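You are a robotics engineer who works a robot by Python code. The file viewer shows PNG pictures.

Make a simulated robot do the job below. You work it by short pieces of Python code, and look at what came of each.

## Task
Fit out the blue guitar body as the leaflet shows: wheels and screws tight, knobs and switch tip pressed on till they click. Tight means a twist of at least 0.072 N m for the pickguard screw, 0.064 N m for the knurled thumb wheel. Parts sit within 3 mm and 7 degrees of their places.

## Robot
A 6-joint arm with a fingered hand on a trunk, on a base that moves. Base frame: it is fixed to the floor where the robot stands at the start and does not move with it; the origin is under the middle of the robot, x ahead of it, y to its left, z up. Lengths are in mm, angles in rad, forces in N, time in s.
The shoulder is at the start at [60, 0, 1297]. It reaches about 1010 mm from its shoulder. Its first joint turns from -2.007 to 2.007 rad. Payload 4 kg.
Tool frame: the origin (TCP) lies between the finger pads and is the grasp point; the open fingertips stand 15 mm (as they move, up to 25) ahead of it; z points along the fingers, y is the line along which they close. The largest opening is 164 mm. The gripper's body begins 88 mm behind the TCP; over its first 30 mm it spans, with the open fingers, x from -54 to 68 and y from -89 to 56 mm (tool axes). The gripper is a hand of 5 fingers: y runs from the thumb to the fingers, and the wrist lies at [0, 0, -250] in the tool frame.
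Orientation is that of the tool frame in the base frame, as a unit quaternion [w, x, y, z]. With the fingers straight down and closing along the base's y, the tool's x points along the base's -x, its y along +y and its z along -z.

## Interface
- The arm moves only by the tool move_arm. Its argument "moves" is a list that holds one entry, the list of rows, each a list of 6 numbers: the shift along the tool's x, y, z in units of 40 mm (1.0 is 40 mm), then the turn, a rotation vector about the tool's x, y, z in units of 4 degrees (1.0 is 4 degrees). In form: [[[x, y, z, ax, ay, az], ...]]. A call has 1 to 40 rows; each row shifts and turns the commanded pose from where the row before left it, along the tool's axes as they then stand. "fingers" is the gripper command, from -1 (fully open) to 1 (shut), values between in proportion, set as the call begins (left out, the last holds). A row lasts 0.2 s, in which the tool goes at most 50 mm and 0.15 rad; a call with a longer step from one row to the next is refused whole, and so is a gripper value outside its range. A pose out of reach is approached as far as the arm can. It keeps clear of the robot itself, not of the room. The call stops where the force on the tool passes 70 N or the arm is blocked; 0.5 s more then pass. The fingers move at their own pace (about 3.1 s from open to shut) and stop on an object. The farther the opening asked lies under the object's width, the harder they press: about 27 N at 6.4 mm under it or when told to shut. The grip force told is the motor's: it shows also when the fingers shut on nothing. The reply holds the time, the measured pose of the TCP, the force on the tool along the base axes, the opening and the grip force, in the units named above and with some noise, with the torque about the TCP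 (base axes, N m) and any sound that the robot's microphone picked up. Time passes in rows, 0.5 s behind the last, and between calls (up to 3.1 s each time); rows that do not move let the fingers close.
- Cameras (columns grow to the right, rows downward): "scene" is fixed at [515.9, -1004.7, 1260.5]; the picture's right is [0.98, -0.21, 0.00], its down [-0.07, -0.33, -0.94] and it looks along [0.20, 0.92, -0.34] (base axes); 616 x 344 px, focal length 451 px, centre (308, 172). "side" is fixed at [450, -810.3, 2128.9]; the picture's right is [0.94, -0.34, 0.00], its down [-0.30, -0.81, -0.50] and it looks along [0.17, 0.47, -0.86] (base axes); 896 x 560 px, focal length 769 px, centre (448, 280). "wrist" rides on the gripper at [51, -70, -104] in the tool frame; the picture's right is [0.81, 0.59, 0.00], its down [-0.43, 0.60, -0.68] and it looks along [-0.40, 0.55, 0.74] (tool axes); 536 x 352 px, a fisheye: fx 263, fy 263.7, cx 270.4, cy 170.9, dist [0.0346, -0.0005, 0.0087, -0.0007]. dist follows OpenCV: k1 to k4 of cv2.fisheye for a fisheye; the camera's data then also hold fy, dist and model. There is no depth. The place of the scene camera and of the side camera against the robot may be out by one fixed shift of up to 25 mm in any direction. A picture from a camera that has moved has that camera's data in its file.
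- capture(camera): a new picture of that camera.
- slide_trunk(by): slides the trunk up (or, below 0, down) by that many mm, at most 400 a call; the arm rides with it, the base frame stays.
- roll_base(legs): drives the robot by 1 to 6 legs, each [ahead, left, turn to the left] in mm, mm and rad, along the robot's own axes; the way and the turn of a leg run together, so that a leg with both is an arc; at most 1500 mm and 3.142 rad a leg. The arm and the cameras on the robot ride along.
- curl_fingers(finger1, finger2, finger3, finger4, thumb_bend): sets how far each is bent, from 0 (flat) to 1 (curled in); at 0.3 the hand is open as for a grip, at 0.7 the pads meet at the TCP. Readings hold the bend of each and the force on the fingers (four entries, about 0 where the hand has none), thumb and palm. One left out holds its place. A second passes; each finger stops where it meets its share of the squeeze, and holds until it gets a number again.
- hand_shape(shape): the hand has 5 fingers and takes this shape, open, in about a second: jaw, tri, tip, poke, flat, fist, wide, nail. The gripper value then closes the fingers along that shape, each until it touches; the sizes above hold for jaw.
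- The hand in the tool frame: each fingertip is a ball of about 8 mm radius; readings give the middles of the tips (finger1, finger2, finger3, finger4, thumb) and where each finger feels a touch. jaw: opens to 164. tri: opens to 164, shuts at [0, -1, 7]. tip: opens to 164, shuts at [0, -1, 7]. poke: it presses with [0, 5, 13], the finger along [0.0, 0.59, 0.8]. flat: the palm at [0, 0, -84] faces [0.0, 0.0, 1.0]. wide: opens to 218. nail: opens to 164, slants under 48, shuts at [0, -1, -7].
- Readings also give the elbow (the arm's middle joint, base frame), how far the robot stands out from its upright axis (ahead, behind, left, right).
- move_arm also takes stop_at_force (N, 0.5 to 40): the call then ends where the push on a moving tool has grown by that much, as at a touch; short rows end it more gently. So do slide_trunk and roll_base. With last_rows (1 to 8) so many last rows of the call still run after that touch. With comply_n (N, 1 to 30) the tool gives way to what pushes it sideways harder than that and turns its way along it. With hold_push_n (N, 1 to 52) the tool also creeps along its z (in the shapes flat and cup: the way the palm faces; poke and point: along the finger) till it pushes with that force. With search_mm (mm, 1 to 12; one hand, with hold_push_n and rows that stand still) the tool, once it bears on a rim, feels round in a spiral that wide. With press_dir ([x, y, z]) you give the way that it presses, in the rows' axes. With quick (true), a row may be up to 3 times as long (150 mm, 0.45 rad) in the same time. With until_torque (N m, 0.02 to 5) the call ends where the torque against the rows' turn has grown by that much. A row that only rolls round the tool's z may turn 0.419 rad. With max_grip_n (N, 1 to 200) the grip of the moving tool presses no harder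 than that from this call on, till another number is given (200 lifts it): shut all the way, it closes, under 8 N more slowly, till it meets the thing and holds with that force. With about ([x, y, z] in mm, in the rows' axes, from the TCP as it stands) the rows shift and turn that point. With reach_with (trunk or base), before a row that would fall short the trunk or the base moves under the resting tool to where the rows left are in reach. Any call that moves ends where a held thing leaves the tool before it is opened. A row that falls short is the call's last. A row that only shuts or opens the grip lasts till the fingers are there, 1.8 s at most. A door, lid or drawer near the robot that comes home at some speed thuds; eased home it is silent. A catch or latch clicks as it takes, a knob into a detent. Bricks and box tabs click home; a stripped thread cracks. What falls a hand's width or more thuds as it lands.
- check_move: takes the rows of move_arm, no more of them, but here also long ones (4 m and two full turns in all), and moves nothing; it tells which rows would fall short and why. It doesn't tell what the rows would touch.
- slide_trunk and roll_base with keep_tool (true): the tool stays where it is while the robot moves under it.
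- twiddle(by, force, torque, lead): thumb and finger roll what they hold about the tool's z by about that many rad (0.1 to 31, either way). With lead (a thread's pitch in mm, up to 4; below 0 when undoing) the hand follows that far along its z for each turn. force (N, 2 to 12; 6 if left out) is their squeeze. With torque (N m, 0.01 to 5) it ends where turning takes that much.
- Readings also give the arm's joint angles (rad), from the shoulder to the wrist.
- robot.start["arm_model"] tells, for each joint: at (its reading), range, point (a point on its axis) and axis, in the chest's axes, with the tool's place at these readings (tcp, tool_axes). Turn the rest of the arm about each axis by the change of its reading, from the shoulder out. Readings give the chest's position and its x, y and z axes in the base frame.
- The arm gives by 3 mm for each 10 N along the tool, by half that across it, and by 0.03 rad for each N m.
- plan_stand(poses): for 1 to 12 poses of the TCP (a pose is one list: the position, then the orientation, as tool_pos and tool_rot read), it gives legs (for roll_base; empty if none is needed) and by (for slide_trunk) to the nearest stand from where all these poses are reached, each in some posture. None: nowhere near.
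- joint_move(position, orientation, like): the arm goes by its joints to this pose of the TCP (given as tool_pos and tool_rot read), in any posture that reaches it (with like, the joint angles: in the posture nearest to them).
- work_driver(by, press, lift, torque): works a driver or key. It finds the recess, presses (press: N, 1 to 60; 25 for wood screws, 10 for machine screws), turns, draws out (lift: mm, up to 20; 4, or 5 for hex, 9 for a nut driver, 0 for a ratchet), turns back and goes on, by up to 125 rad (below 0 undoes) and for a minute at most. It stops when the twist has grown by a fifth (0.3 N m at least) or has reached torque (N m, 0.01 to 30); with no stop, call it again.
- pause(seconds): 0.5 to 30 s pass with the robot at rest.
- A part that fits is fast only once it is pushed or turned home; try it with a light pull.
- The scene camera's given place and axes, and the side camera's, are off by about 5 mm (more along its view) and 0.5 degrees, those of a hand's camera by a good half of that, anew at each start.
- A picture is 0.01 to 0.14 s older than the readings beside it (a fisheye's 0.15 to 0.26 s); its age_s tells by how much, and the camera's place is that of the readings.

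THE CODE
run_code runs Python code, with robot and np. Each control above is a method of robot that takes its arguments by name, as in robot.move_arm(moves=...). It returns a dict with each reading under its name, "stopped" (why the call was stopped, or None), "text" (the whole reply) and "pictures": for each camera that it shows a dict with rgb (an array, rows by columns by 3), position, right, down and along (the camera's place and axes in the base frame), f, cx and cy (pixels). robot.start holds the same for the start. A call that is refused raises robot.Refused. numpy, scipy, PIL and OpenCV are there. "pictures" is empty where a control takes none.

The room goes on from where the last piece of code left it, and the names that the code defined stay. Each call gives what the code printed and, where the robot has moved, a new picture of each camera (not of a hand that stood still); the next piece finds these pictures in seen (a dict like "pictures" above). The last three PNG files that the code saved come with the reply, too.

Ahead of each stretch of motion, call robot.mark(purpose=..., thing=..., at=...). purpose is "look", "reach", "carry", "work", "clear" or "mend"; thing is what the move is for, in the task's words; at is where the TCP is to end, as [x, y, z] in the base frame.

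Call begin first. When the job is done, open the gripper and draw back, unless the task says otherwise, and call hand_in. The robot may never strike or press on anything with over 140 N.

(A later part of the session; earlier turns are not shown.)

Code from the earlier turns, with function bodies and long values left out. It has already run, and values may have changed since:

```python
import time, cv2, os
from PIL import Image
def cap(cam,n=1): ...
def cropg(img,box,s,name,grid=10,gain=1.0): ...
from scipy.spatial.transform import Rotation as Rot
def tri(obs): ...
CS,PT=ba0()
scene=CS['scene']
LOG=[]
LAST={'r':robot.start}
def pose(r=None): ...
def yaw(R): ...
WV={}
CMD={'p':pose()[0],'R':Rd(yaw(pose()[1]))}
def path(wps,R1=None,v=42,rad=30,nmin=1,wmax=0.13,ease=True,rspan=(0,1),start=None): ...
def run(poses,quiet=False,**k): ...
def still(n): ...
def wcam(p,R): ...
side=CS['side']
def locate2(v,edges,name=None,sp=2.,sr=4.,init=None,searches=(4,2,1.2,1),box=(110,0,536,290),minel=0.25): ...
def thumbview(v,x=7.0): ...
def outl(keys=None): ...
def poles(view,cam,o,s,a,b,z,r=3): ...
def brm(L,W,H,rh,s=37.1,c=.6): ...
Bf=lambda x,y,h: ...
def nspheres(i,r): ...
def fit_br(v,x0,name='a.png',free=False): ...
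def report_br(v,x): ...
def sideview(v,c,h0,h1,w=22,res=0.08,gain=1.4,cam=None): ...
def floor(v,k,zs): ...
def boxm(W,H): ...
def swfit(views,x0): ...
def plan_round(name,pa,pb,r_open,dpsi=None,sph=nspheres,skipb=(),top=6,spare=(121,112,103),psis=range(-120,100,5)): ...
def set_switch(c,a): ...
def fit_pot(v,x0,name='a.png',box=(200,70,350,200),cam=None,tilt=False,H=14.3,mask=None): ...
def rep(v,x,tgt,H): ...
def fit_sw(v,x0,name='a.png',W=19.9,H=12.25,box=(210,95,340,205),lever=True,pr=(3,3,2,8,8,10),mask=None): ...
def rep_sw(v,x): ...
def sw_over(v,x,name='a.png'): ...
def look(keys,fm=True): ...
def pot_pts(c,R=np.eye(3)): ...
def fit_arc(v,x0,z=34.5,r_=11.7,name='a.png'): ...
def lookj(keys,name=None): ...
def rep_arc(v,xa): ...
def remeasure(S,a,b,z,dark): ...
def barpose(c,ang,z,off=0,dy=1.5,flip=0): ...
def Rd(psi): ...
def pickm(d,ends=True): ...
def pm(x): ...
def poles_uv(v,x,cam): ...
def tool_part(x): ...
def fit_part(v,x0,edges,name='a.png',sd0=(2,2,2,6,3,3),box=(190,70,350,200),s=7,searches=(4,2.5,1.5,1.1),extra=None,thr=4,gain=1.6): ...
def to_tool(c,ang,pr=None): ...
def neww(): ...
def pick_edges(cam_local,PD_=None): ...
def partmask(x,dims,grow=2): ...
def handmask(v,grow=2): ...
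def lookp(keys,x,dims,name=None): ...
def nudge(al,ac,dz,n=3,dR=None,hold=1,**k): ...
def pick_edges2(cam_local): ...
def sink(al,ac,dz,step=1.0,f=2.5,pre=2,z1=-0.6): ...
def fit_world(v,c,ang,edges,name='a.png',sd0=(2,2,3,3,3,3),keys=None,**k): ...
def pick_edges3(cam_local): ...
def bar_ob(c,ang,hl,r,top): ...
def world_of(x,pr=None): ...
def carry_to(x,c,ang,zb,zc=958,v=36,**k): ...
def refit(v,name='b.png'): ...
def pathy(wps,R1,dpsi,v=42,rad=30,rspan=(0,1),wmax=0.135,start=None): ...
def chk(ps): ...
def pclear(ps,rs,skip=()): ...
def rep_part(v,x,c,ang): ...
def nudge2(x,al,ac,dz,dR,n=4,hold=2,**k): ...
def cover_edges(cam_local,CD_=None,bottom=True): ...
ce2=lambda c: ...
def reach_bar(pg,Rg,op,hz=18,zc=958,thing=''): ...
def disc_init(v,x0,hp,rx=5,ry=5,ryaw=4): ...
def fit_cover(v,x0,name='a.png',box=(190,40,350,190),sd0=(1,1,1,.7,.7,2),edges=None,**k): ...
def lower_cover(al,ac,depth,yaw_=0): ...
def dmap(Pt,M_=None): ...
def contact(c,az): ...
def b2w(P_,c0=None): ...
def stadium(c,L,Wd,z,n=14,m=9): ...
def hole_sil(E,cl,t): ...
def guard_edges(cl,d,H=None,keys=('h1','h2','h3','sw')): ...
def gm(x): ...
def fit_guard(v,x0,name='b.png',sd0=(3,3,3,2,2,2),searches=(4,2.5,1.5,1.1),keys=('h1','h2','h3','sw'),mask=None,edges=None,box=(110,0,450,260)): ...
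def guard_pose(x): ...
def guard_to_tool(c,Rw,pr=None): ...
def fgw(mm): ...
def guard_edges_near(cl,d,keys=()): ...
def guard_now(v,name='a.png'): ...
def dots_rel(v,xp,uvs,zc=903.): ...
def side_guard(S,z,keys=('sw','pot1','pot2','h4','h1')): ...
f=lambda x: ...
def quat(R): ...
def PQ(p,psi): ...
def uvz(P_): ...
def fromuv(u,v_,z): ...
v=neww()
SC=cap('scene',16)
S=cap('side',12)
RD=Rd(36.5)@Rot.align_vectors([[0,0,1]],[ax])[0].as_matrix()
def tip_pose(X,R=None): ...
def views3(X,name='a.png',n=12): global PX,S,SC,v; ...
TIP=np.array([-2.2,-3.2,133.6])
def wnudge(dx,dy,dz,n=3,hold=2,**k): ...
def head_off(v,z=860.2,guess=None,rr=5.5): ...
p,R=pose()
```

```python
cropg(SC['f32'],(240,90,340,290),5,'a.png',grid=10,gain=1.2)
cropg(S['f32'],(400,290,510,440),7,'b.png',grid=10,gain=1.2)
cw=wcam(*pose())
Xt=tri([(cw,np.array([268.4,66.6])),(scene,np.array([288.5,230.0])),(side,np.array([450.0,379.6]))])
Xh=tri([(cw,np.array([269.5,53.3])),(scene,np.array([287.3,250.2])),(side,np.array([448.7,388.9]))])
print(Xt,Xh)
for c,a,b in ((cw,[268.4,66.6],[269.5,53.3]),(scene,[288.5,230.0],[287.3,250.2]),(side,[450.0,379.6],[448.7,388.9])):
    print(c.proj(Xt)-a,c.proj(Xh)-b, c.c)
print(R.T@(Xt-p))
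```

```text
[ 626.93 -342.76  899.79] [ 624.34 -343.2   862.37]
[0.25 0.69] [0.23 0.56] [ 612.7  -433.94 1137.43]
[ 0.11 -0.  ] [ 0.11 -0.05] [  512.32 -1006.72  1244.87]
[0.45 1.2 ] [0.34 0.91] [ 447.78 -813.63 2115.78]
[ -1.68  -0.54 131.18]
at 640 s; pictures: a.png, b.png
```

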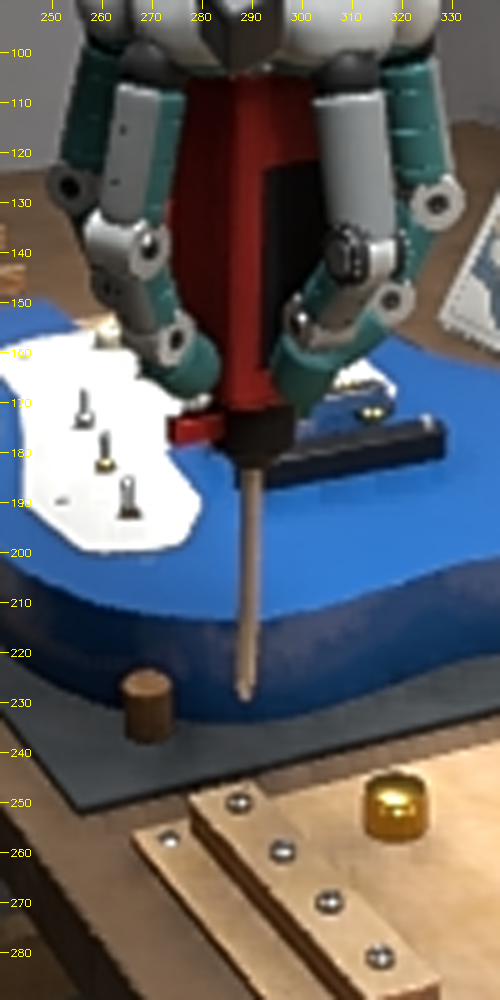

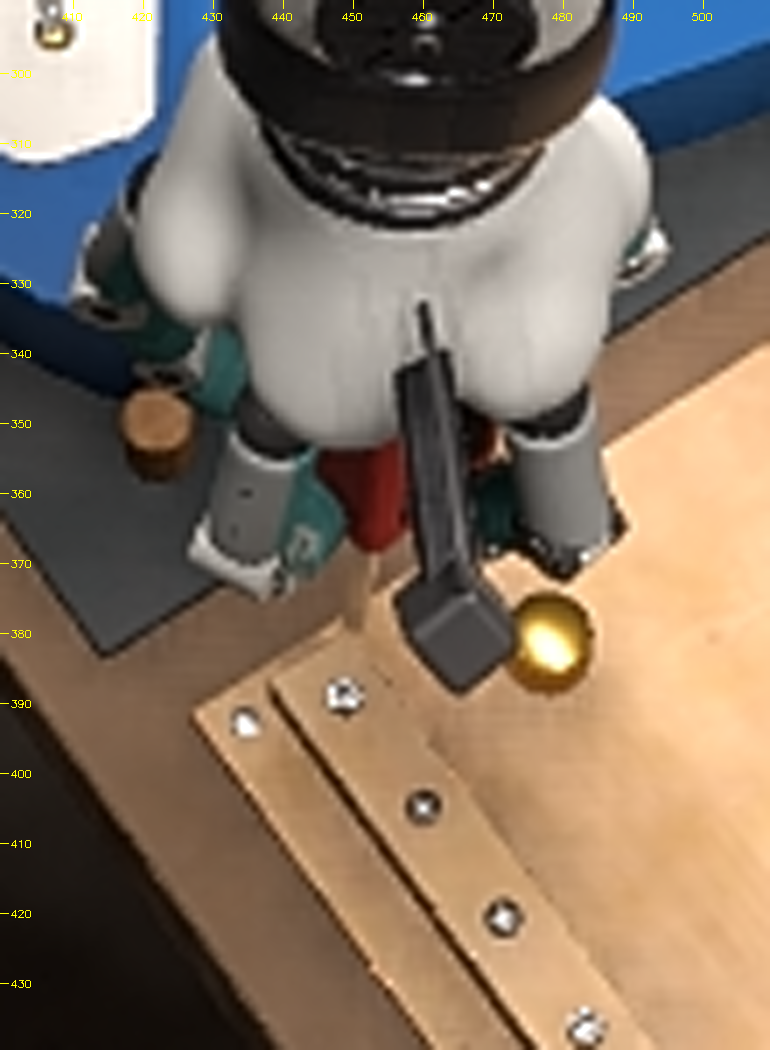

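```python
ks=list(WV.keys()); print(ks[-14:])
for k in ks[-10:]:
    pp,RR=WV[k]['pose']; print(k,pp,np.round(yaw(RR),1) if callable(yaw) else '', np.degrees(Rot.from_matrix(RR@Rd(yaw(RR)).T).as_rotvec()))
s0=robot.start['pictures']['side']['rgb']; sc0=robot.start['pictures']['scene']['rgb']
a=np.hstack([cropg(s0,(425,378,495,445),7,None),cropg(S['f32'],(425,378,495,445),7,None)])
Image.fromarray(a).save('a.png')
a=np.hstack([cropg(sc0,(268,240,328,290),8,None),cropg(SC['f32'],(268,240,328,290),8,None)])
Image.fromarray(a).save('b.png')
out=[]
for k in ks[-8:]:
    c=wcam(*WV[k]['pose']); uv=c.proj(np.array([625,-343,861.]))
    x0,y0=int(uv[0])-16,max(0,int(uv[1])-16)
    im=cropg(WV[k]['f32'],(x0,y0,x0+32,y0+32),8,None,grid=5)
    if im.shape[:2]==(256,256):
        cv2.putText(im,k,(100,250),0,.6,(0,255,0),1); out.append(im)
while len(out)<8: out.append(np.zeros((256,256,3),np.uint8))
Image.fromarray(np.vstack([np.hstack(out[:4]),np.hstack(out[4:8])])).save('c.png')
```

```text
['w147', 'w148', 'w149', 'w150', 'w151', 'w152', 'w153', 'w154', 'w155', 'w156', 'w157', 'w158', 'w159', 'w160']
w151 [1134.6 -352.5 1110.5] 36.1 [ 0.25 -0.04 -0.  ]
w152 [1134.8 -350.4 1051.3] 36.6 [-0.14  0.07 -0.  ]
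w153 [1134.8 -350.6  978.4] 36.6 [-0.25  0.04 -0.  ]
w154 [1134.7 -351.6  976.8] 36.6 [-0.25  0.04 -0.  ]
w155 [1135.7 -351.3 1061.1] 36.6 [-0.14  0.07 -0.  ]
w156 [ 622.8 -345.3 1004.7] 36.5 [0.44 0.87 0.  ]
w157 [ 622.8 -343.6 1002.4] 36.5 [0.44 0.87 0.  ]
w158 [ 629.6 -346.3 1030.9] 22.5 [1.49 1.93 0.02]
w159 [ 629.6 -346.3 1030.9] 22.5 [1.49 1.93 0.02]
w160 [ 629.6 -346.3 1030.9] 22.5 [1.49 1.93 0.02]
Traceback (most recent call last):
  File "code270", line 13, in <module>
    im=cropg(WV[k]['f32'],(x0,y0,x0+32,y0+32),8,None,grid=5)
  File "code3", line 6, in cropg
    im=cv2.resize(np.clip(img[y0:y1,x0:x1].astype(np.float32)*gain,0,255),None,fx=s,fy=s,interpolation=cv2.INTER_CUBIC)
cv2.error: OpenCV(4.12.0) /io/opencv/modules/imgproc/src/resize.cpp:4208: error: (-215:Assertion failed) !ssize.empty() in function 'resize'
at 640 s; pictures: a.png, b.png
```

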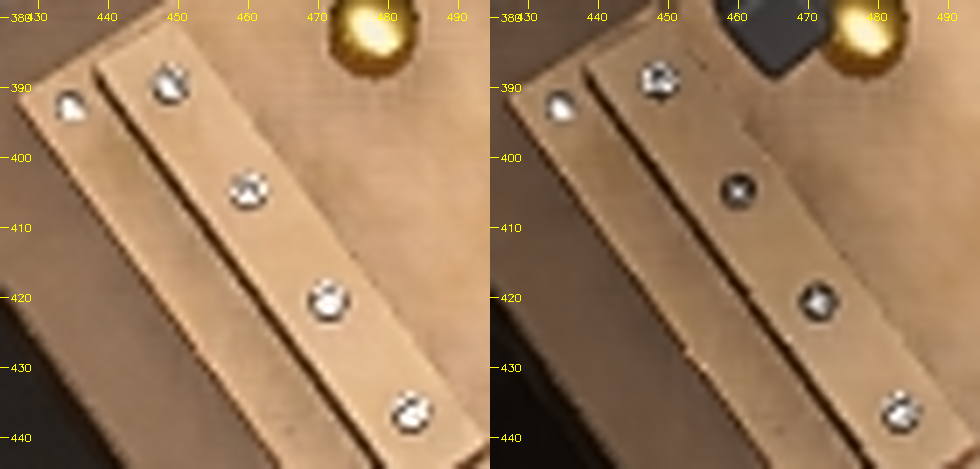

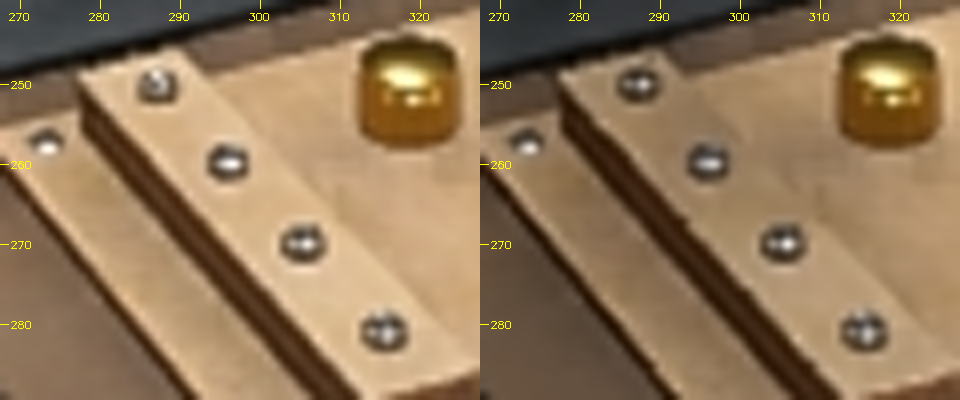

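```python
out=[cropg(WV[k]['f32'],(254,44,284,100),12,None,grid=5,gain=1.3) for k in ('w155','w157','w160')]
Image.fromarray(np.hstack(out)).save('a.png')
out=[cropg(WV[k]['f32'],(170,70,370,310),2,None,grid=20,gain=2.0) for k in ('w157','w160')]
Image.fromarray(np.hstack(out)).save('b.png')
SC2=cap('scene',40)
cropg(SC2['f32'],(278,176,302,236),14,'c.png',grid=5,gain=1.3)
for r in LOG[-4:]:
    print({k:r[k] for k in ('t','tool_pos','fingertips','finger forces') if k in r})
```

```text
{'t': 542.9, 'tool_pos': [995.4, -343.2, 1061.1], 'fingertips': [[24.9, -7.3, 5.1], [16.9, 23.8, 5.1], [-14.6, 23.9, 5.1], [-27.4, -7.5, 6.6], [0.4, -27.1, 6.0]], 'finger forces': [23.1, 21.8, 21.7, 23.6, 30.8, 6.9]}
{'t': 546.2, 'tool_pos': [622.8, -345.3, 1004.7], 'fingertips': [[24.7, -7.5, 5.2], [16.9, 23.1, 4.9], [-16.0, 23.0, 6.5], [-27.4, -7.5, 6.6], [-0.1, -28.4, 6.4]], 'finger forces': [24.1, 22.5, 21.2, 24.3, 32.5, 4.9]}
{'t': 547.3, 'tool_pos': [622.8, -343.6, 1002.4], 'fingertips': [[24.7, -7.5, 5.2], [17.2, 24.1, 5.1], [-16.0, 23.0, 6.5], [-27.4, -7.5, 6.6], [-0.1, -27.1, 5.6]], 'finger forces': [24.1, 22.4, 21.1, 24.4, 33.0, 5.0]}
{'t': 640.1, 'tool_pos': [629.6, -346.3, 1030.9], 'fingertips': [[25.5, -6.4, 6.5], [13.4, 23.3, 4.7], [-9.5, 24.3, 4.9], [-26.0, -6.2, 6.5], [-0.1, -27.1, 5.6]], 'finger forces': [22.7, 19.1, 20.2, 23.6, 27.3, 6.0]}
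at 640 s; pictures: a.png, b.png, c.png
```

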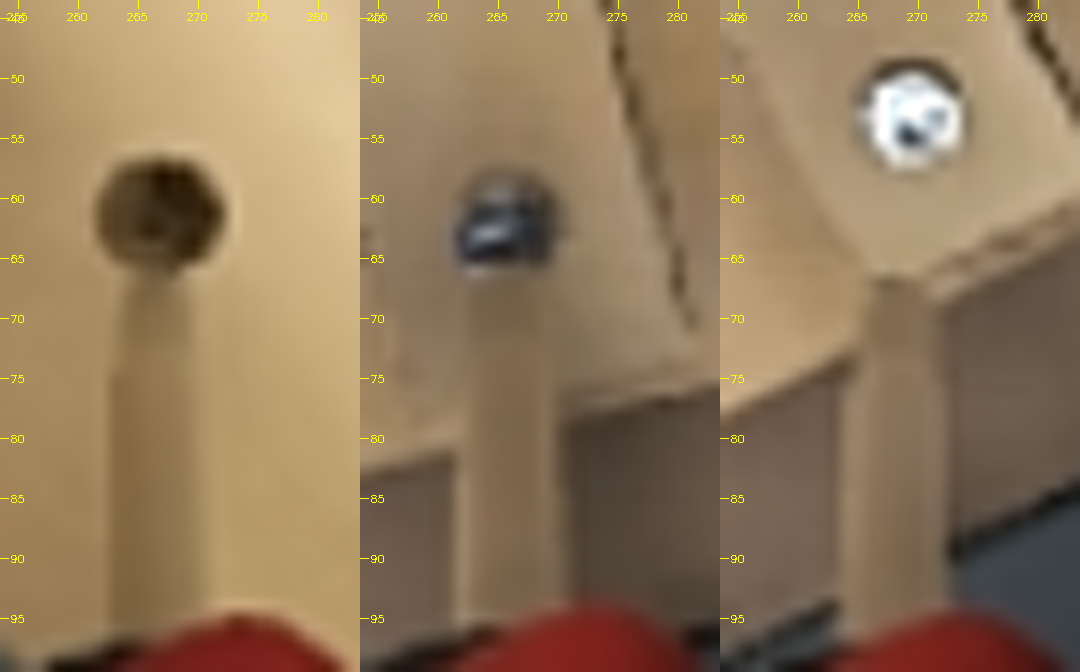

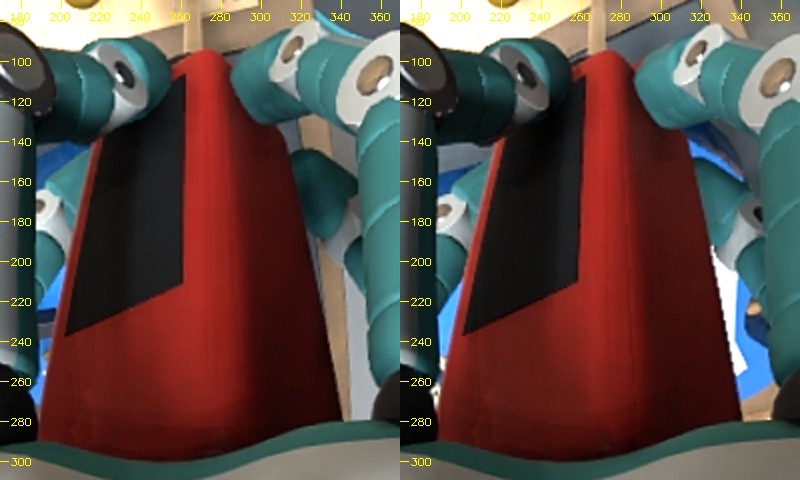

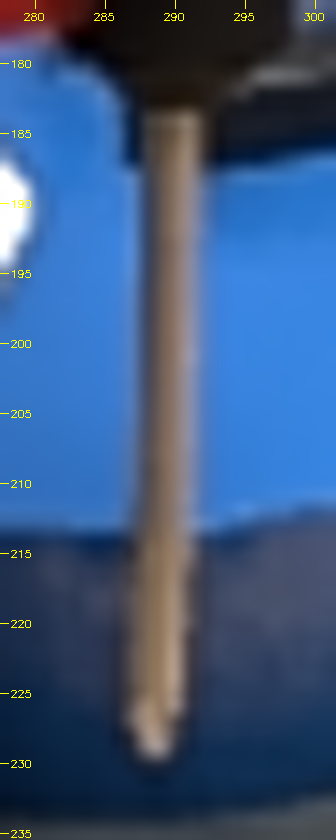

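```python
Xt=tri([(cw,np.array([268.3,68.0])),(scene,np.array([288.5,229.7])),(side,np.array([450.1,378.8]))])
print(Xt,Xt-Xh,R.T@(Xt-p))
print('vertical in scene',scene.proj(Xt+[0,0,85])-scene.proj(Xt))
TIP=np.array([-2.2,0.8,131.6])
d_,xh=head_off('w160',guess=[624.6,-343])
R1=Rd(-55)
tgt=tip_pose([624.6,-342.8,861.4+6.5],R1)
ps=path([tgt+[0,0,12],tgt],R1,v=20,rspan=(0,.85))
print(len(ps)); print(chk(ps))
```

```text
[ 627.39 -341.32  899.59] [ 3.05  1.88 37.23] [ -2.65   0.6  131.39]
vertical in scene [ -0.64 -47.62]
head [ 624.15 -342.62    4.12] [0.07 0.1  0.06] rms 0.08 tip-head [ 2.73  1.31 38.  ] lag [0. 0. 0.]
15
every row is in reach
fingertips at the last pose, as now bent (base frame): [[603.0, -323.0, 994.0], [634.0, -316.0, 996.0], [647.0, -335.0, 997.0], [633.0, -366.0, 995.0], [600.0, -356.0, 994.0]]
None
at 640 s; pictures: scene, wrist, side
```

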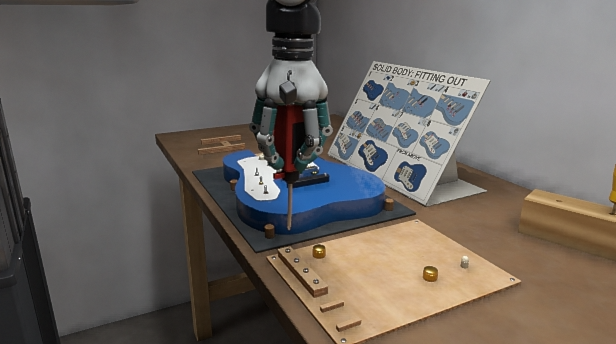

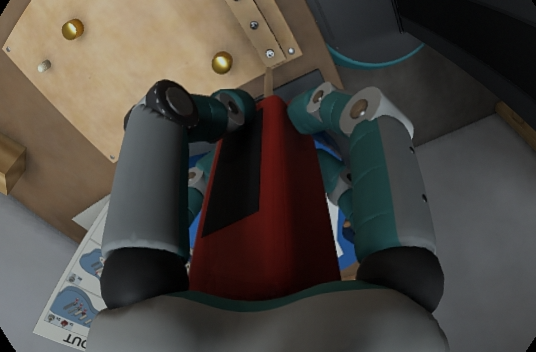

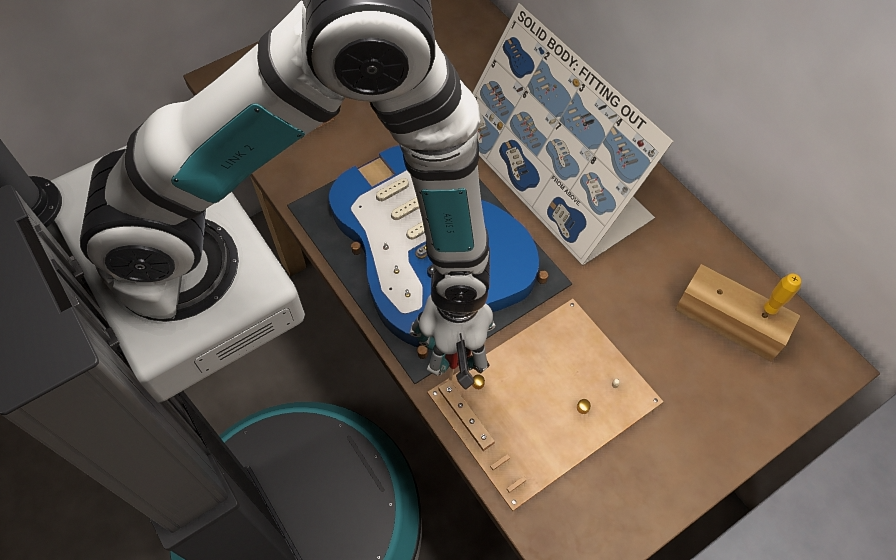

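```python
robot.mark(purpose='mend',thing='pickguard screw 1',at=list(map(float,tgt)))
r=run(ps+[ps[-1]])
p,R=pose()
views3(np.array([624.4,-342.8,866]))
```

```text
{'t': 644.2, 'tool_pos': [622.8, -341.0, 1002.2], 'tool_rot': [0.001, 0.461, 0.888, 0.001], 'wrist_force': [0.0, -0.6, -3.0], 'wrist_torque': [-0.01, -0.02, 0.0], 'finger_gap': 41.2, 'finger_force': 27.3, 'stopped': None}
   >> ['touch: [[20.1, -5.3, 6.3], [13.5, 19.2, 4.7], [-9.5, 18.6, 3.8], [-21.5, -5.2, 5.8], [0.2, -23.4, 5.9]]', "joints allow a turn about the tool's z of: [6.283, -4.887]"]
   err [0.12 0.46 2.7 ] [ 0.05 -0.15  0.13] tips [[25.5, -6.4, 6.5], [12.3, 24.3, 4.2], [-9.5, 24.3, 4.9], [-26.0, -6.2, 6.5], [-0.1, -27.1, 5.6]] ff [22.9, 19.1, 19.6, 24.0, 27.5, 6.0]
panels [((254, 46), 14), ((276, 231), 16), ((438, 371), 16)] [   0  396  752 1108]
at 644 s; pictures: scene, wrist, side, a.png
```

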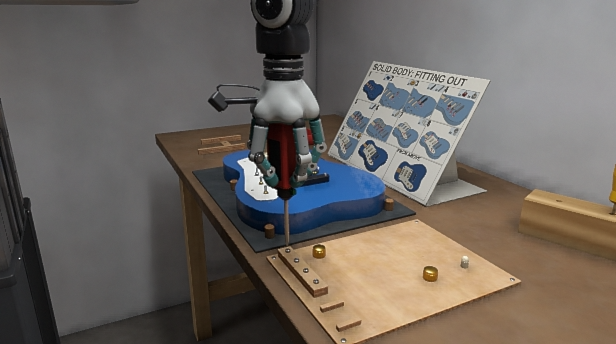

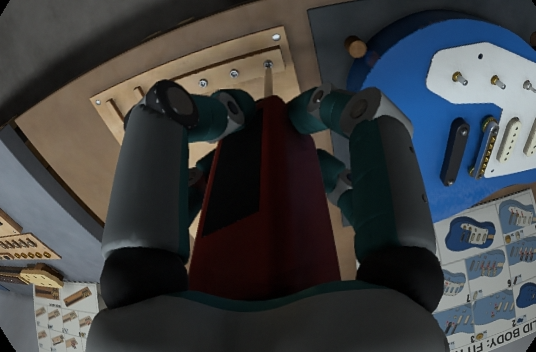

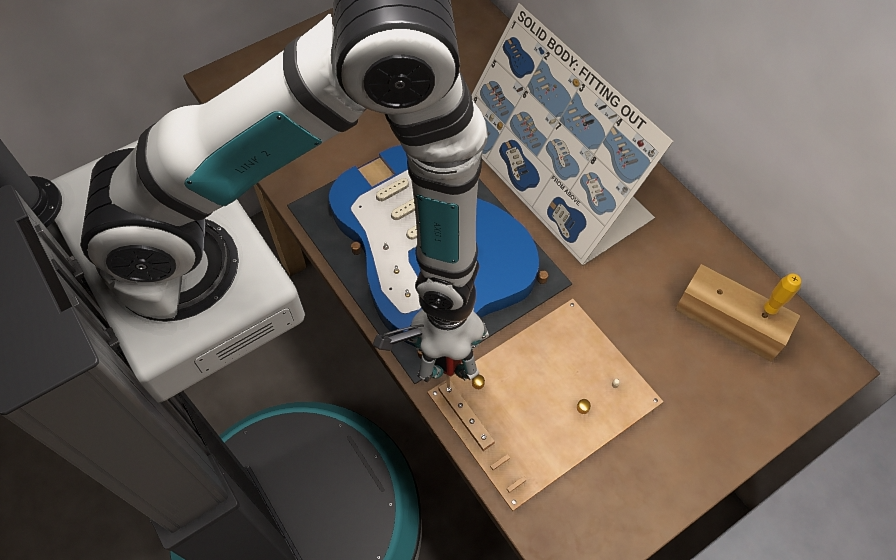

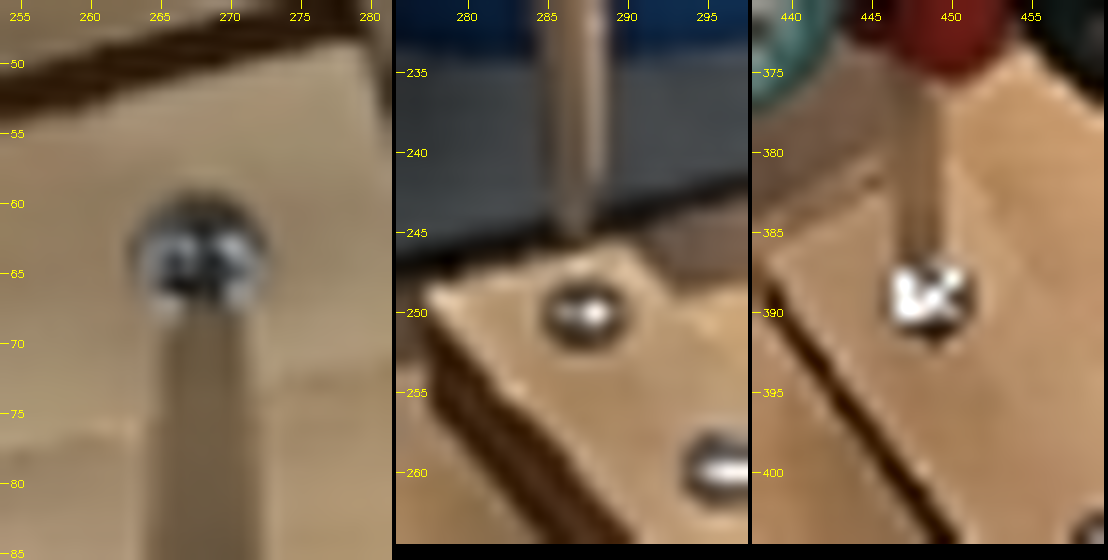

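```python
def shaft_c(img,rows,u0,w=5,ch=None):
    out=[]
    for y in rows:
        seg_=img[y,u0-w:u0+w+1].astype(float)
        g=np.linalg.norm(np.diff(seg_,axis=0),axis=1); xs=np.arange(len(g))+.5+u0-w
        l=g[:w]; rr=g[w:]
        def pk(a,x):
            i=int(np.argmax(a)); s=slice(max(i-1,0),i+2); return (a[s]**2@x[s])/(a[s]**2).sum()
        a_,b_=pk(l,xs[:w]),pk(rr,xs[w:]); out.append((y,(a_+b_)/2,b_-a_))
    return np.array(out)
print(shaft_c(WV[v]['f32'],range(69,94,3),268,7))
print(shaft_c(SC['f32'],range(205,233,4),287,4))
print(shaft_c(S['f32'],range(378,386,2),448,4))
d_,xh=head_off(v,guess=[624.4,-342.8])
cw=wcam(*pose()); T_=p+R@TIP
for c in (cw,scene,side):
    print('tip',c.proj(T_),'up40',c.proj(T_-R[:,2]*40),'head',c.proj(np.r_[xh[:2],860.5]))
```

```text
[[ 69.   268.34   5.27]
 [ 72.   268.09   6.3 ]
 [ 75.   268.24   6.8 ]
 [ 78.   268.15   7.83]
 [ 81.   268.24   8.  ]
 [ 84.   268.01   8.45]
 [ 87.   267.99   8.58]
 [ 90.   267.99   8.6 ]
 [ 93.   268.02   8.73]]
[[205.   285.83   4.26]
 [209.   285.76   4.06]
 [213.   286.75   2.21]
 [217.   285.92   4.42]
 [221.   286.09   4.59]
 [225.   286.13   4.76]
 [229.   286.48   4.09]]
[[378.   448.     2.74]
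 [380.   446.99   4.96]
 [382.   447.15   4.72]
 [384.   447.99   3.02]]
head [ 624.85 -343.      4.33] [0.1  0.07 0.06] rms 0.12 tip-head [0.22 0.77 9.2 ] lag [0.12 0.46 2.7 ]
tip [269.05  68.51] up40 [268.87  85.56] head [268.29  64.73]
tip [287.67 245.51] up40 [287.3  224.11] head [287.7  251.03]
tip [449.26 387.39] up40 [449.28 378.44] head [449.28 390.02]
at 644 s; pictures: none, as the robot has not moved
```

```python
TIP=np.array([-2.06,-0.57,132.5])
c0=CMD['p'].copy()
ps=[(c0+[1.2*min(1,(i+1)/2),0.1,-(i+1)*1.0],CMD['R']) for i in range(10)]
robot.mark(purpose='reach',thing='pickguard screw 1',at=list(map(float,ps[-1][0])))
r=run(ps,stop_at_force=3)
print(r['text'])
p,R=pose(); print('tip',p+R@TIP)
views3(np.array([624.4,-342.8,864]))
```

```text
{'t': 646.6, 'tool_pos': [624.0, -341.4, 993.7], 'tool_rot': [-0.001, 0.46, 0.888, 0.0], 'wrist_force': [0.3, 0.3, -3.3], 'wrist_torque': [0.06, 0.0, 0.0], 'finger_gap': 41.2, 'finger_force': 27.2, 'stopped': "stopped in row 10: the force on the tool changed by as much as was asked; the commanded pose now lies on the row's line, as far along as the tool got"}
   >> ['touch: [[20.1, -5.7, 6.1], [12.3, 18.9, 5.6], [-10.1, 19.4, 4.4], [-22.7, -6.7, 5.7], [-0.3, -23.8, 6.0]]', "joints allow a turn about the tool's z of: [6.283, -4.887]", "stopped in row 10: the force on the tool changed by as much as was asked; the commanded pose now lies on the row's line, as far along as the tool got"]
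   err [0. 0. 0.] [0.05 0.1  0.23] tips [[25.5, -6.4, 6.5], [12.3, 24.3, 4.2], [-9.5, 24.3, 4.9], [-26.0, -6.2, 6.5], [-0.1, -27.1, 5.6]] ff [22.7, 19.6, 19.8, 23.4, 27.6, 6.1]
t: 646.6
tool_pos: [624.0, -341.4, 993.7]
tool_rot: [-0.001, 0.46, 0.888, 0.0]
wrist_force: [0.3, 0.3, -3.3]
wrist_torque: [0.06, 0.0, 0.0]
finger_gap: 41.2
finger_force: 27.2
shape: jaw
bend: [0.62, 0.62, 0.62, 0.61, 0.6]
finger forces: [22.7, 19.6, 19.8, 23.4, 27.6, 6.1]
fingertips: [[25.5, -6.4, 6.5], [12.3, 24.3, 4.2], [-9.5, 24.3, 4.9], [-26.0, -6.2, 6.5], [-0.1, -27.1, 5.6]]
touch: [[20.1, -5.7, 6.1], [12.3, 18.9, 5.6], [-10.1, 19.4, 4.4], [-22.7, -6.7, 5.7], [-0.3, -23.8, 6.0]]
joint angles: [0.492, 0.82, 0.0, 2.318, 0.442, 0.002, -1.302]
elbow: [582.8, -333.8, 1649.2]
joints allow a turn about the tool's z of: [6.283, -4.887]
trunk travel left (down, up): [-965.0, 25.0]
robot x, y, heading: [245.6, -277.9, 0.247]
stands out: [418.0, 319.0, 318.0, 308.0]
chest position: [250.7, -277.7, 1436.7]
chest axes: [[0.9693, 0.2461, -0.0013], [-0.2461, 0.9693, 0.0], [0.0013, 0.0003, 1.0]]
stopped in row 10: the force on the tool changed by as much as was asked; the commanded pose now lies on the row's line, as far along as the tool got
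tip [ 624.49 -343.29  861.2 ]
panels [((254, 47), 14), ((276, 232), 16), ((437, 372), 16)] [   0  396  752 1108]
at 647 s; pictures: scene, wrist, side, a.png
```

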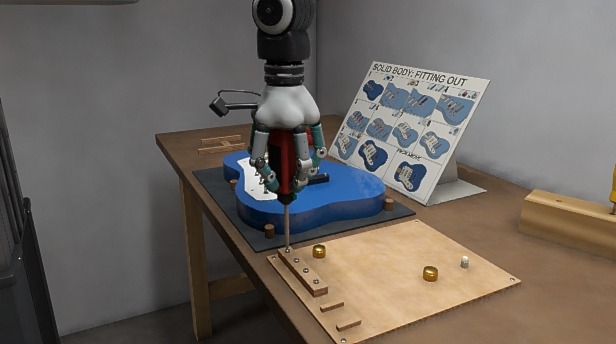

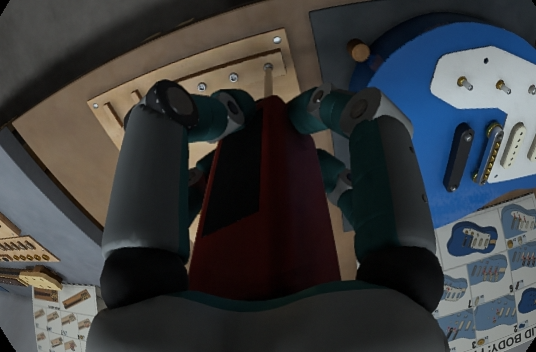

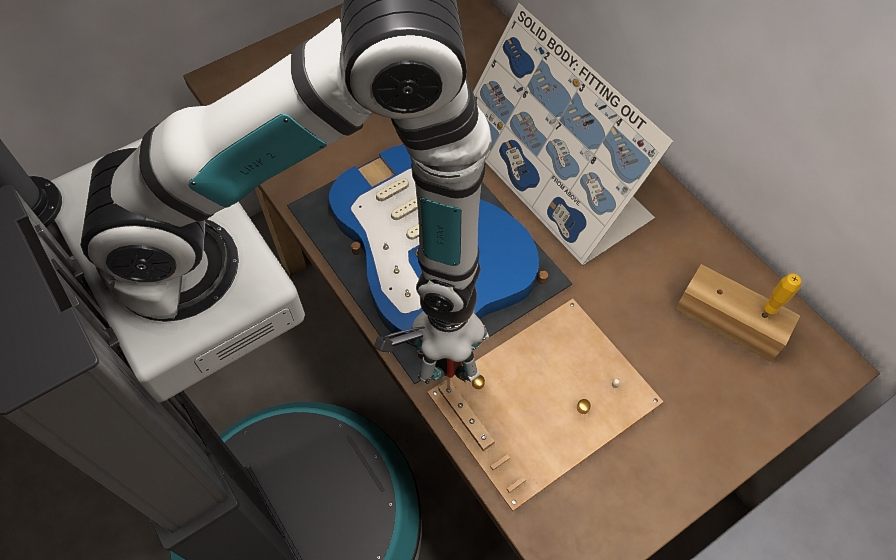

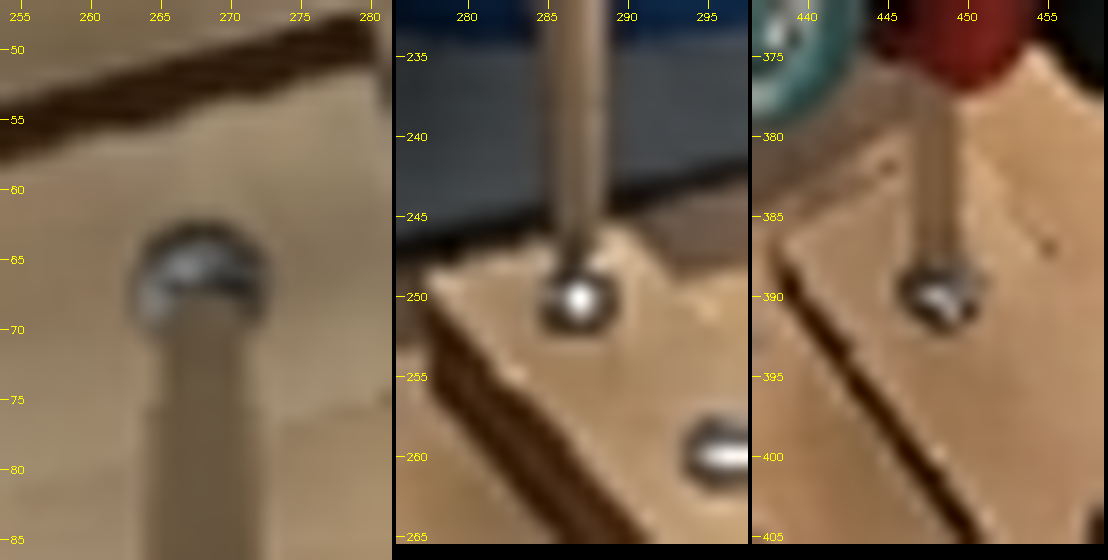

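```python
CMD['R']=Rd(-55)
robot.mark(purpose='work',thing='pickguard screw 1',at=list(map(float,p+[0,0,-2])))
r=run(still(6),hold_push_n=5)
p,R=pose(); print('tip',p+R@TIP, r.get('mean force'))
views3(np.array([624.4,-342.8,864]))
```

```text
{'t': 648.1, 'tool_pos': [621.8, -340.8, 992.4], 'tool_rot': [0.001, 0.459, 0.888, -0.002], 'wrist_force': [0.1, -0.7, 2.6], 'wrist_torque': [-0.08, -0.04, 0.04], 'finger_gap': 41.2, 'finger_force': 26.5, 'stopped': None}
   >> ['mean force: [0.39, -0.31, 1.29]', 'touch: [[20.6, -6.1, 5.8], [12.6, 19.1, 3.4], [-9.6, 18.8, 3.4], [-22.4, -6.1, 5.8], [0.2, -23.7, 6.2]]', "joints allow a turn about the tool's z of: [5.411, -4.189]"]
   err [0. 0. 0.] [-0.26  0.    0.33] tips [[25.5, -6.4, 6.5], [12.3, 24.3, 4.2], [-9.5, 24.3, 4.9], [-26.0, -6.2, 6.5], [-0.1, -27.1, 5.6]] ff [22.6, 19.6, 20.1, 23.7, 28.1, 7.6]
tip [ 622.52 -343.4   859.91] [0.39, -0.31, 1.29]
panels [((254, 50), 14), ((276, 232), 16), ((437, 372), 16)] [   0  396  752 1108]
at 655 s; pictures: scene, wrist, side, a.png
```

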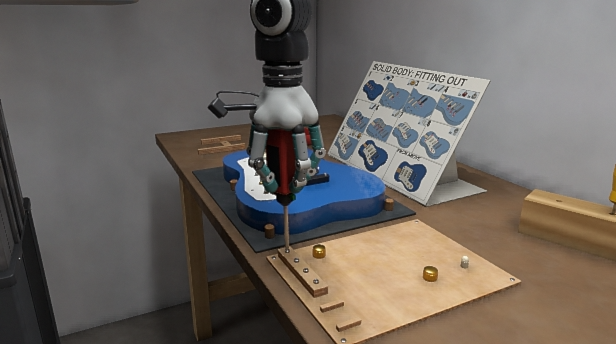

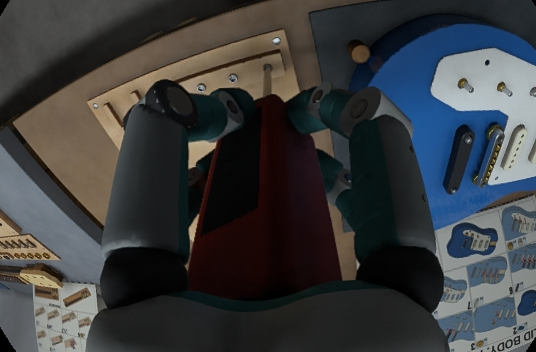

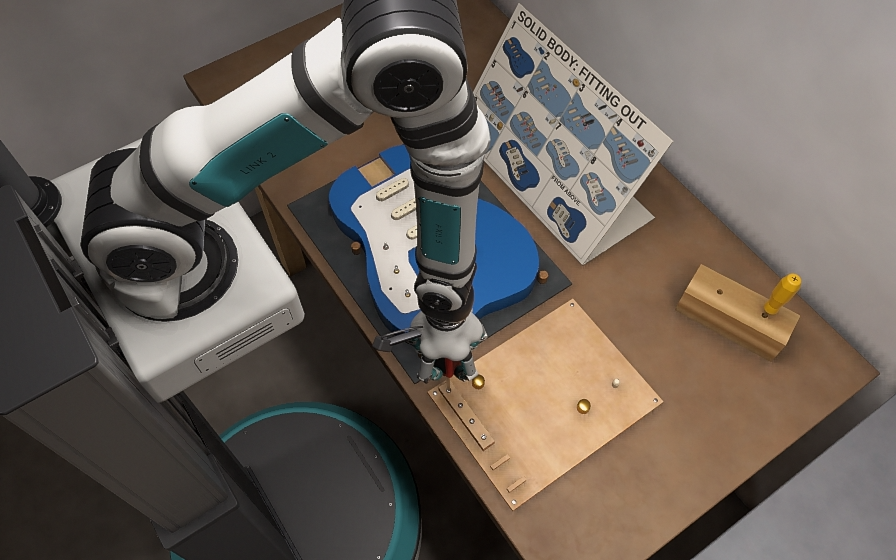

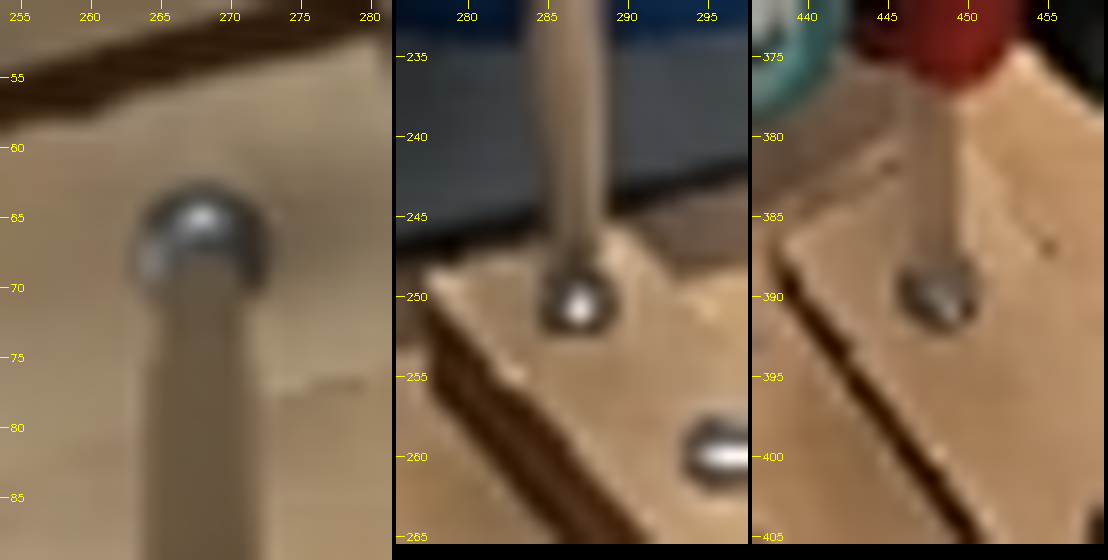

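```python
c0=CMD['p'].copy()
ps=[(c0+[0,0,z],CMD['R']) for z in (1.5,3,5,8,11,15,19,23,27,30,32,32)]
robot.mark(purpose='carry',thing='pickguard screw 1',at=list(map(float,ps[-1][0])))
r=run(ps)
p,R=pose(); print('tip',p+R@TIP, r.get('mean force'))
views3(p+R@TIP+[0,0,-12])
```

```text
{'t': 657.6, 'tool_pos': [622.9, -340.5, 1023.4], 'tool_rot': [0.002, 0.459, 0.888, 0.0], 'wrist_force': [0.4, 0.1, -3.3], 'wrist_torque': [0.03, 0.0, 0.01], 'finger_gap': 40.9, 'finger_force': 27.2, 'stopped': None}
   >> ['touch: [[19.6, -5.6, 6.2], [11.3, 19.1, 4.0], [-9.4, 19.5, 3.2], [-22.3, -6.1, 6.6], [-0.1, -23.3, 5.9]]', "joints allow a turn about the tool's z of: [4.014, -2.269]"]
   err [ 1.1  0.3 -1. ] [-0.11 -0.2   0.33] tips [[25.5, -6.4, 6.5], [12.1, 22.9, 3.8], [-9.2, 23.0, 4.2], [-26.1, -5.5, 6.0], [-0.4, -28.2, 5.5]] ff [24.5, 21.2, 20.8, 24.4, 31.9, 4.7]
tip [ 624.1  -342.75  890.91] None
panels [((254, 42), 14), ((276, 224), 16), ((437, 369), 16)] [   0  396  752 1108]
at 658 s; pictures: scene, wrist, side, a.png
```

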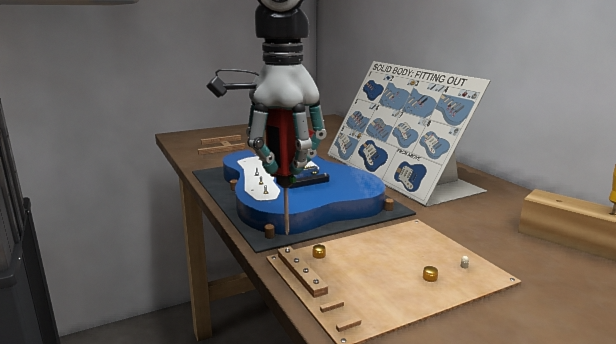

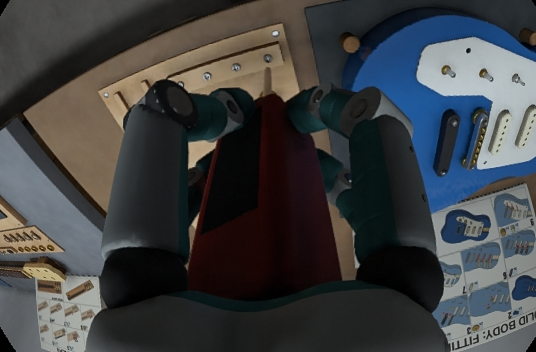

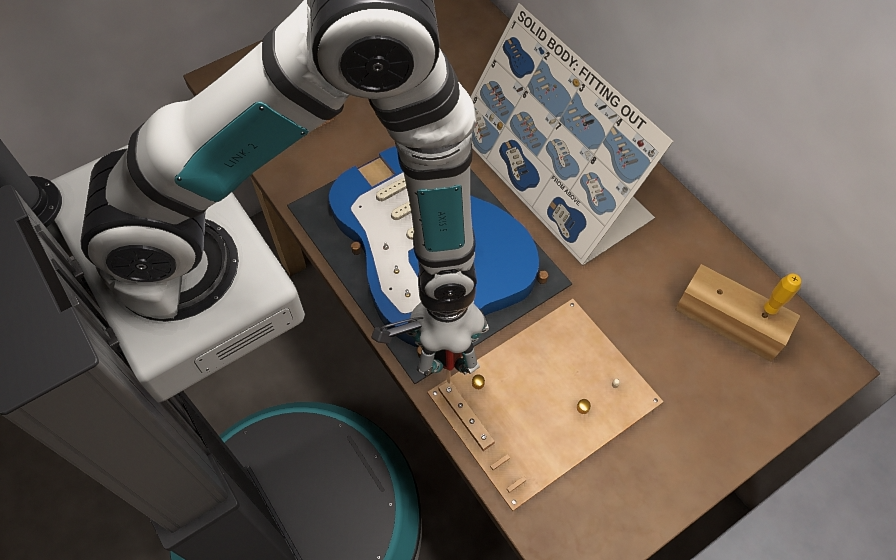

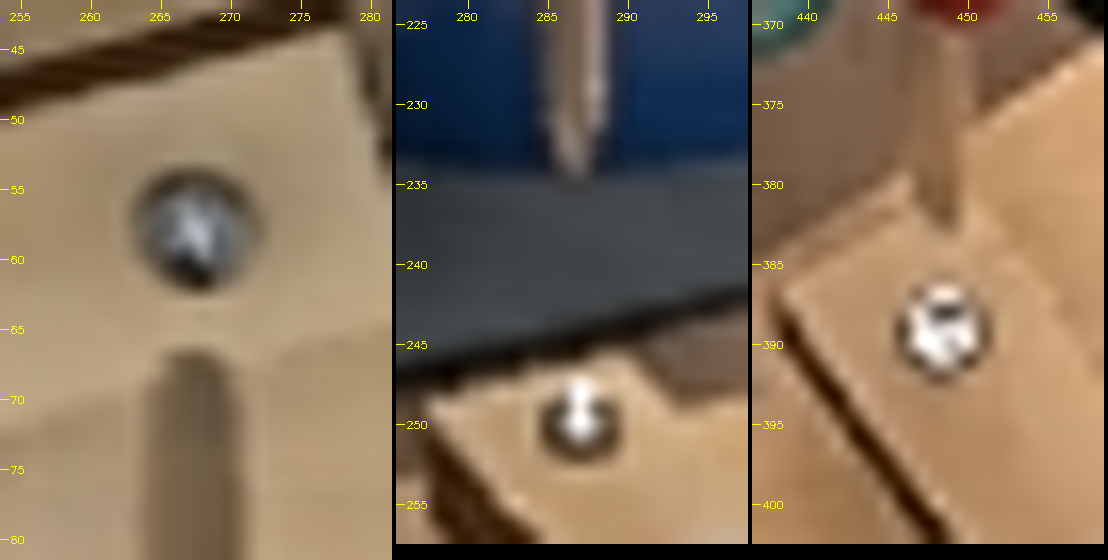

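```python
print(r['text'])
# which stored wrist views see the leaflet's panel 8 largest?
S3=cap('side',40)
X8=None
cropg(S3['f32'],(545,120,645,225),9,'a.png',grid=10,gain=1.0)
SC3=cap('scene',40)
cropg(SC3['f32'],(335,60,495,200),6,'b.png',grid=10,gain=1.1)
print([ (k,WV[k]['pose'][0].round().tolist()) for k in list(WV)[:12]])
print([ (k,WV[k]['pose'][0].round().tolist()) for k in list(WV)[-22:]])
```

```text
t: 657.6
tool_pos: [622.9, -340.5, 1023.4]
tool_rot: [0.002, 0.459, 0.888, 0.0]
wrist_force: [0.4, 0.1, -3.3]
wrist_torque: [0.03, 0.0, 0.01]
finger_gap: 40.9
finger_force: 27.2
shape: jaw
bend: [0.62, 0.62, 0.63, 0.61, 0.6]
finger forces: [24.5, 21.2, 20.8, 24.4, 31.9, 4.7]
fingertips: [[25.5, -6.4, 6.5], [12.1, 22.9, 3.8], [-9.2, 23.0, 4.2], [-26.1, -5.5, 6.0], [-0.4, -28.2, 5.5]]
touch: [[19.6, -5.6, 6.2], [11.3, 19.1, 4.0], [-9.4, 19.5, 3.2], [-22.3, -6.1, 6.6], [-0.1, -23.3, 5.9]]
joint angles: [0.49, 0.723, 0.0, 2.367, -0.003, 0.047, -0.855]
elbow: [562.7, -327.5, 1674.3]
joints allow a turn about the tool's z of: [4.014, -2.269]
trunk travel left (down, up): [-965.0, 25.0]
robot x, y, heading: [245.6, -277.9, 0.247]
stands out: [416.0, 319.0, 318.0, 308.0]
chest position: [250.6, -277.6, 1436.7]
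chest axes: [[0.9693, 0.246, -0.0013], [-0.246, 0.9693, 0.0], [0.0012, 0.0003, 1.0]]
[('w0', [432.0, -287.0, 1190.0]), ('w1', [754.0, -445.0, 1191.0]), ('w2', [704.0, -435.0, 925.0]), ('w3', [708.0, -435.0, 855.0]), ('w4', [707.0, -436.0, 851.0]), ('w5', [707.0, -438.0, 845.0]), ('w6', [707.0, -438.0, 845.0]), ('w7', [707.0, -436.0, 897.0]), ('w8', [667.0, -85.0, 937.0]), ('w9', [663.0, -87.0, 920.0]), ('w10', [665.0, -86.0, 916.0]), ('w11', [664.0, -87.0, 905.0])]
[('w143', [552.0, 395.0, 855.0]), ('w144', [552.0, 395.0, 857.0]), ('w145', [551.0, 394.0, 880.0]), ('w146', [676.0, 12.0, 920.0]), ('w147', [676.0, 11.0, 908.0]), ('w148', [675.0, 12.0, 902.0]), ('w149', [676.0, 12.0, 899.0]), ('w150', [676.0, 12.0, 900.0]), ('w151', [1135.0, -352.0, 1110.0]), ('w152', [1135.0, -350.0, 1051.0]), ('w153', [1135.0, -351.0, 978.0]), ('w154', [1135.0, -352.0, 977.0]), ('w155', [1136.0, -351.0, 1061.0]), ('w156', [623.0, -345.0, 1005.0]), ('w157', [623.0, -344.0, 1002.0]), ('w158', [630.0, -346.0, 1031.0]), ('w159', [630.0, -346.0, 1031.0]), ('w160', [630.0, -346.0, 1031.0]), ('w161', [623.0, -341.0, 1002.0]), ('w162', [624.0, -341.0, 994.0]), ('w163', [622.0, -341.0, 992.0]), ('w164', [623.0, -340.0, 1023.0])]
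at 658 s; pictures: a.png, b.png
```

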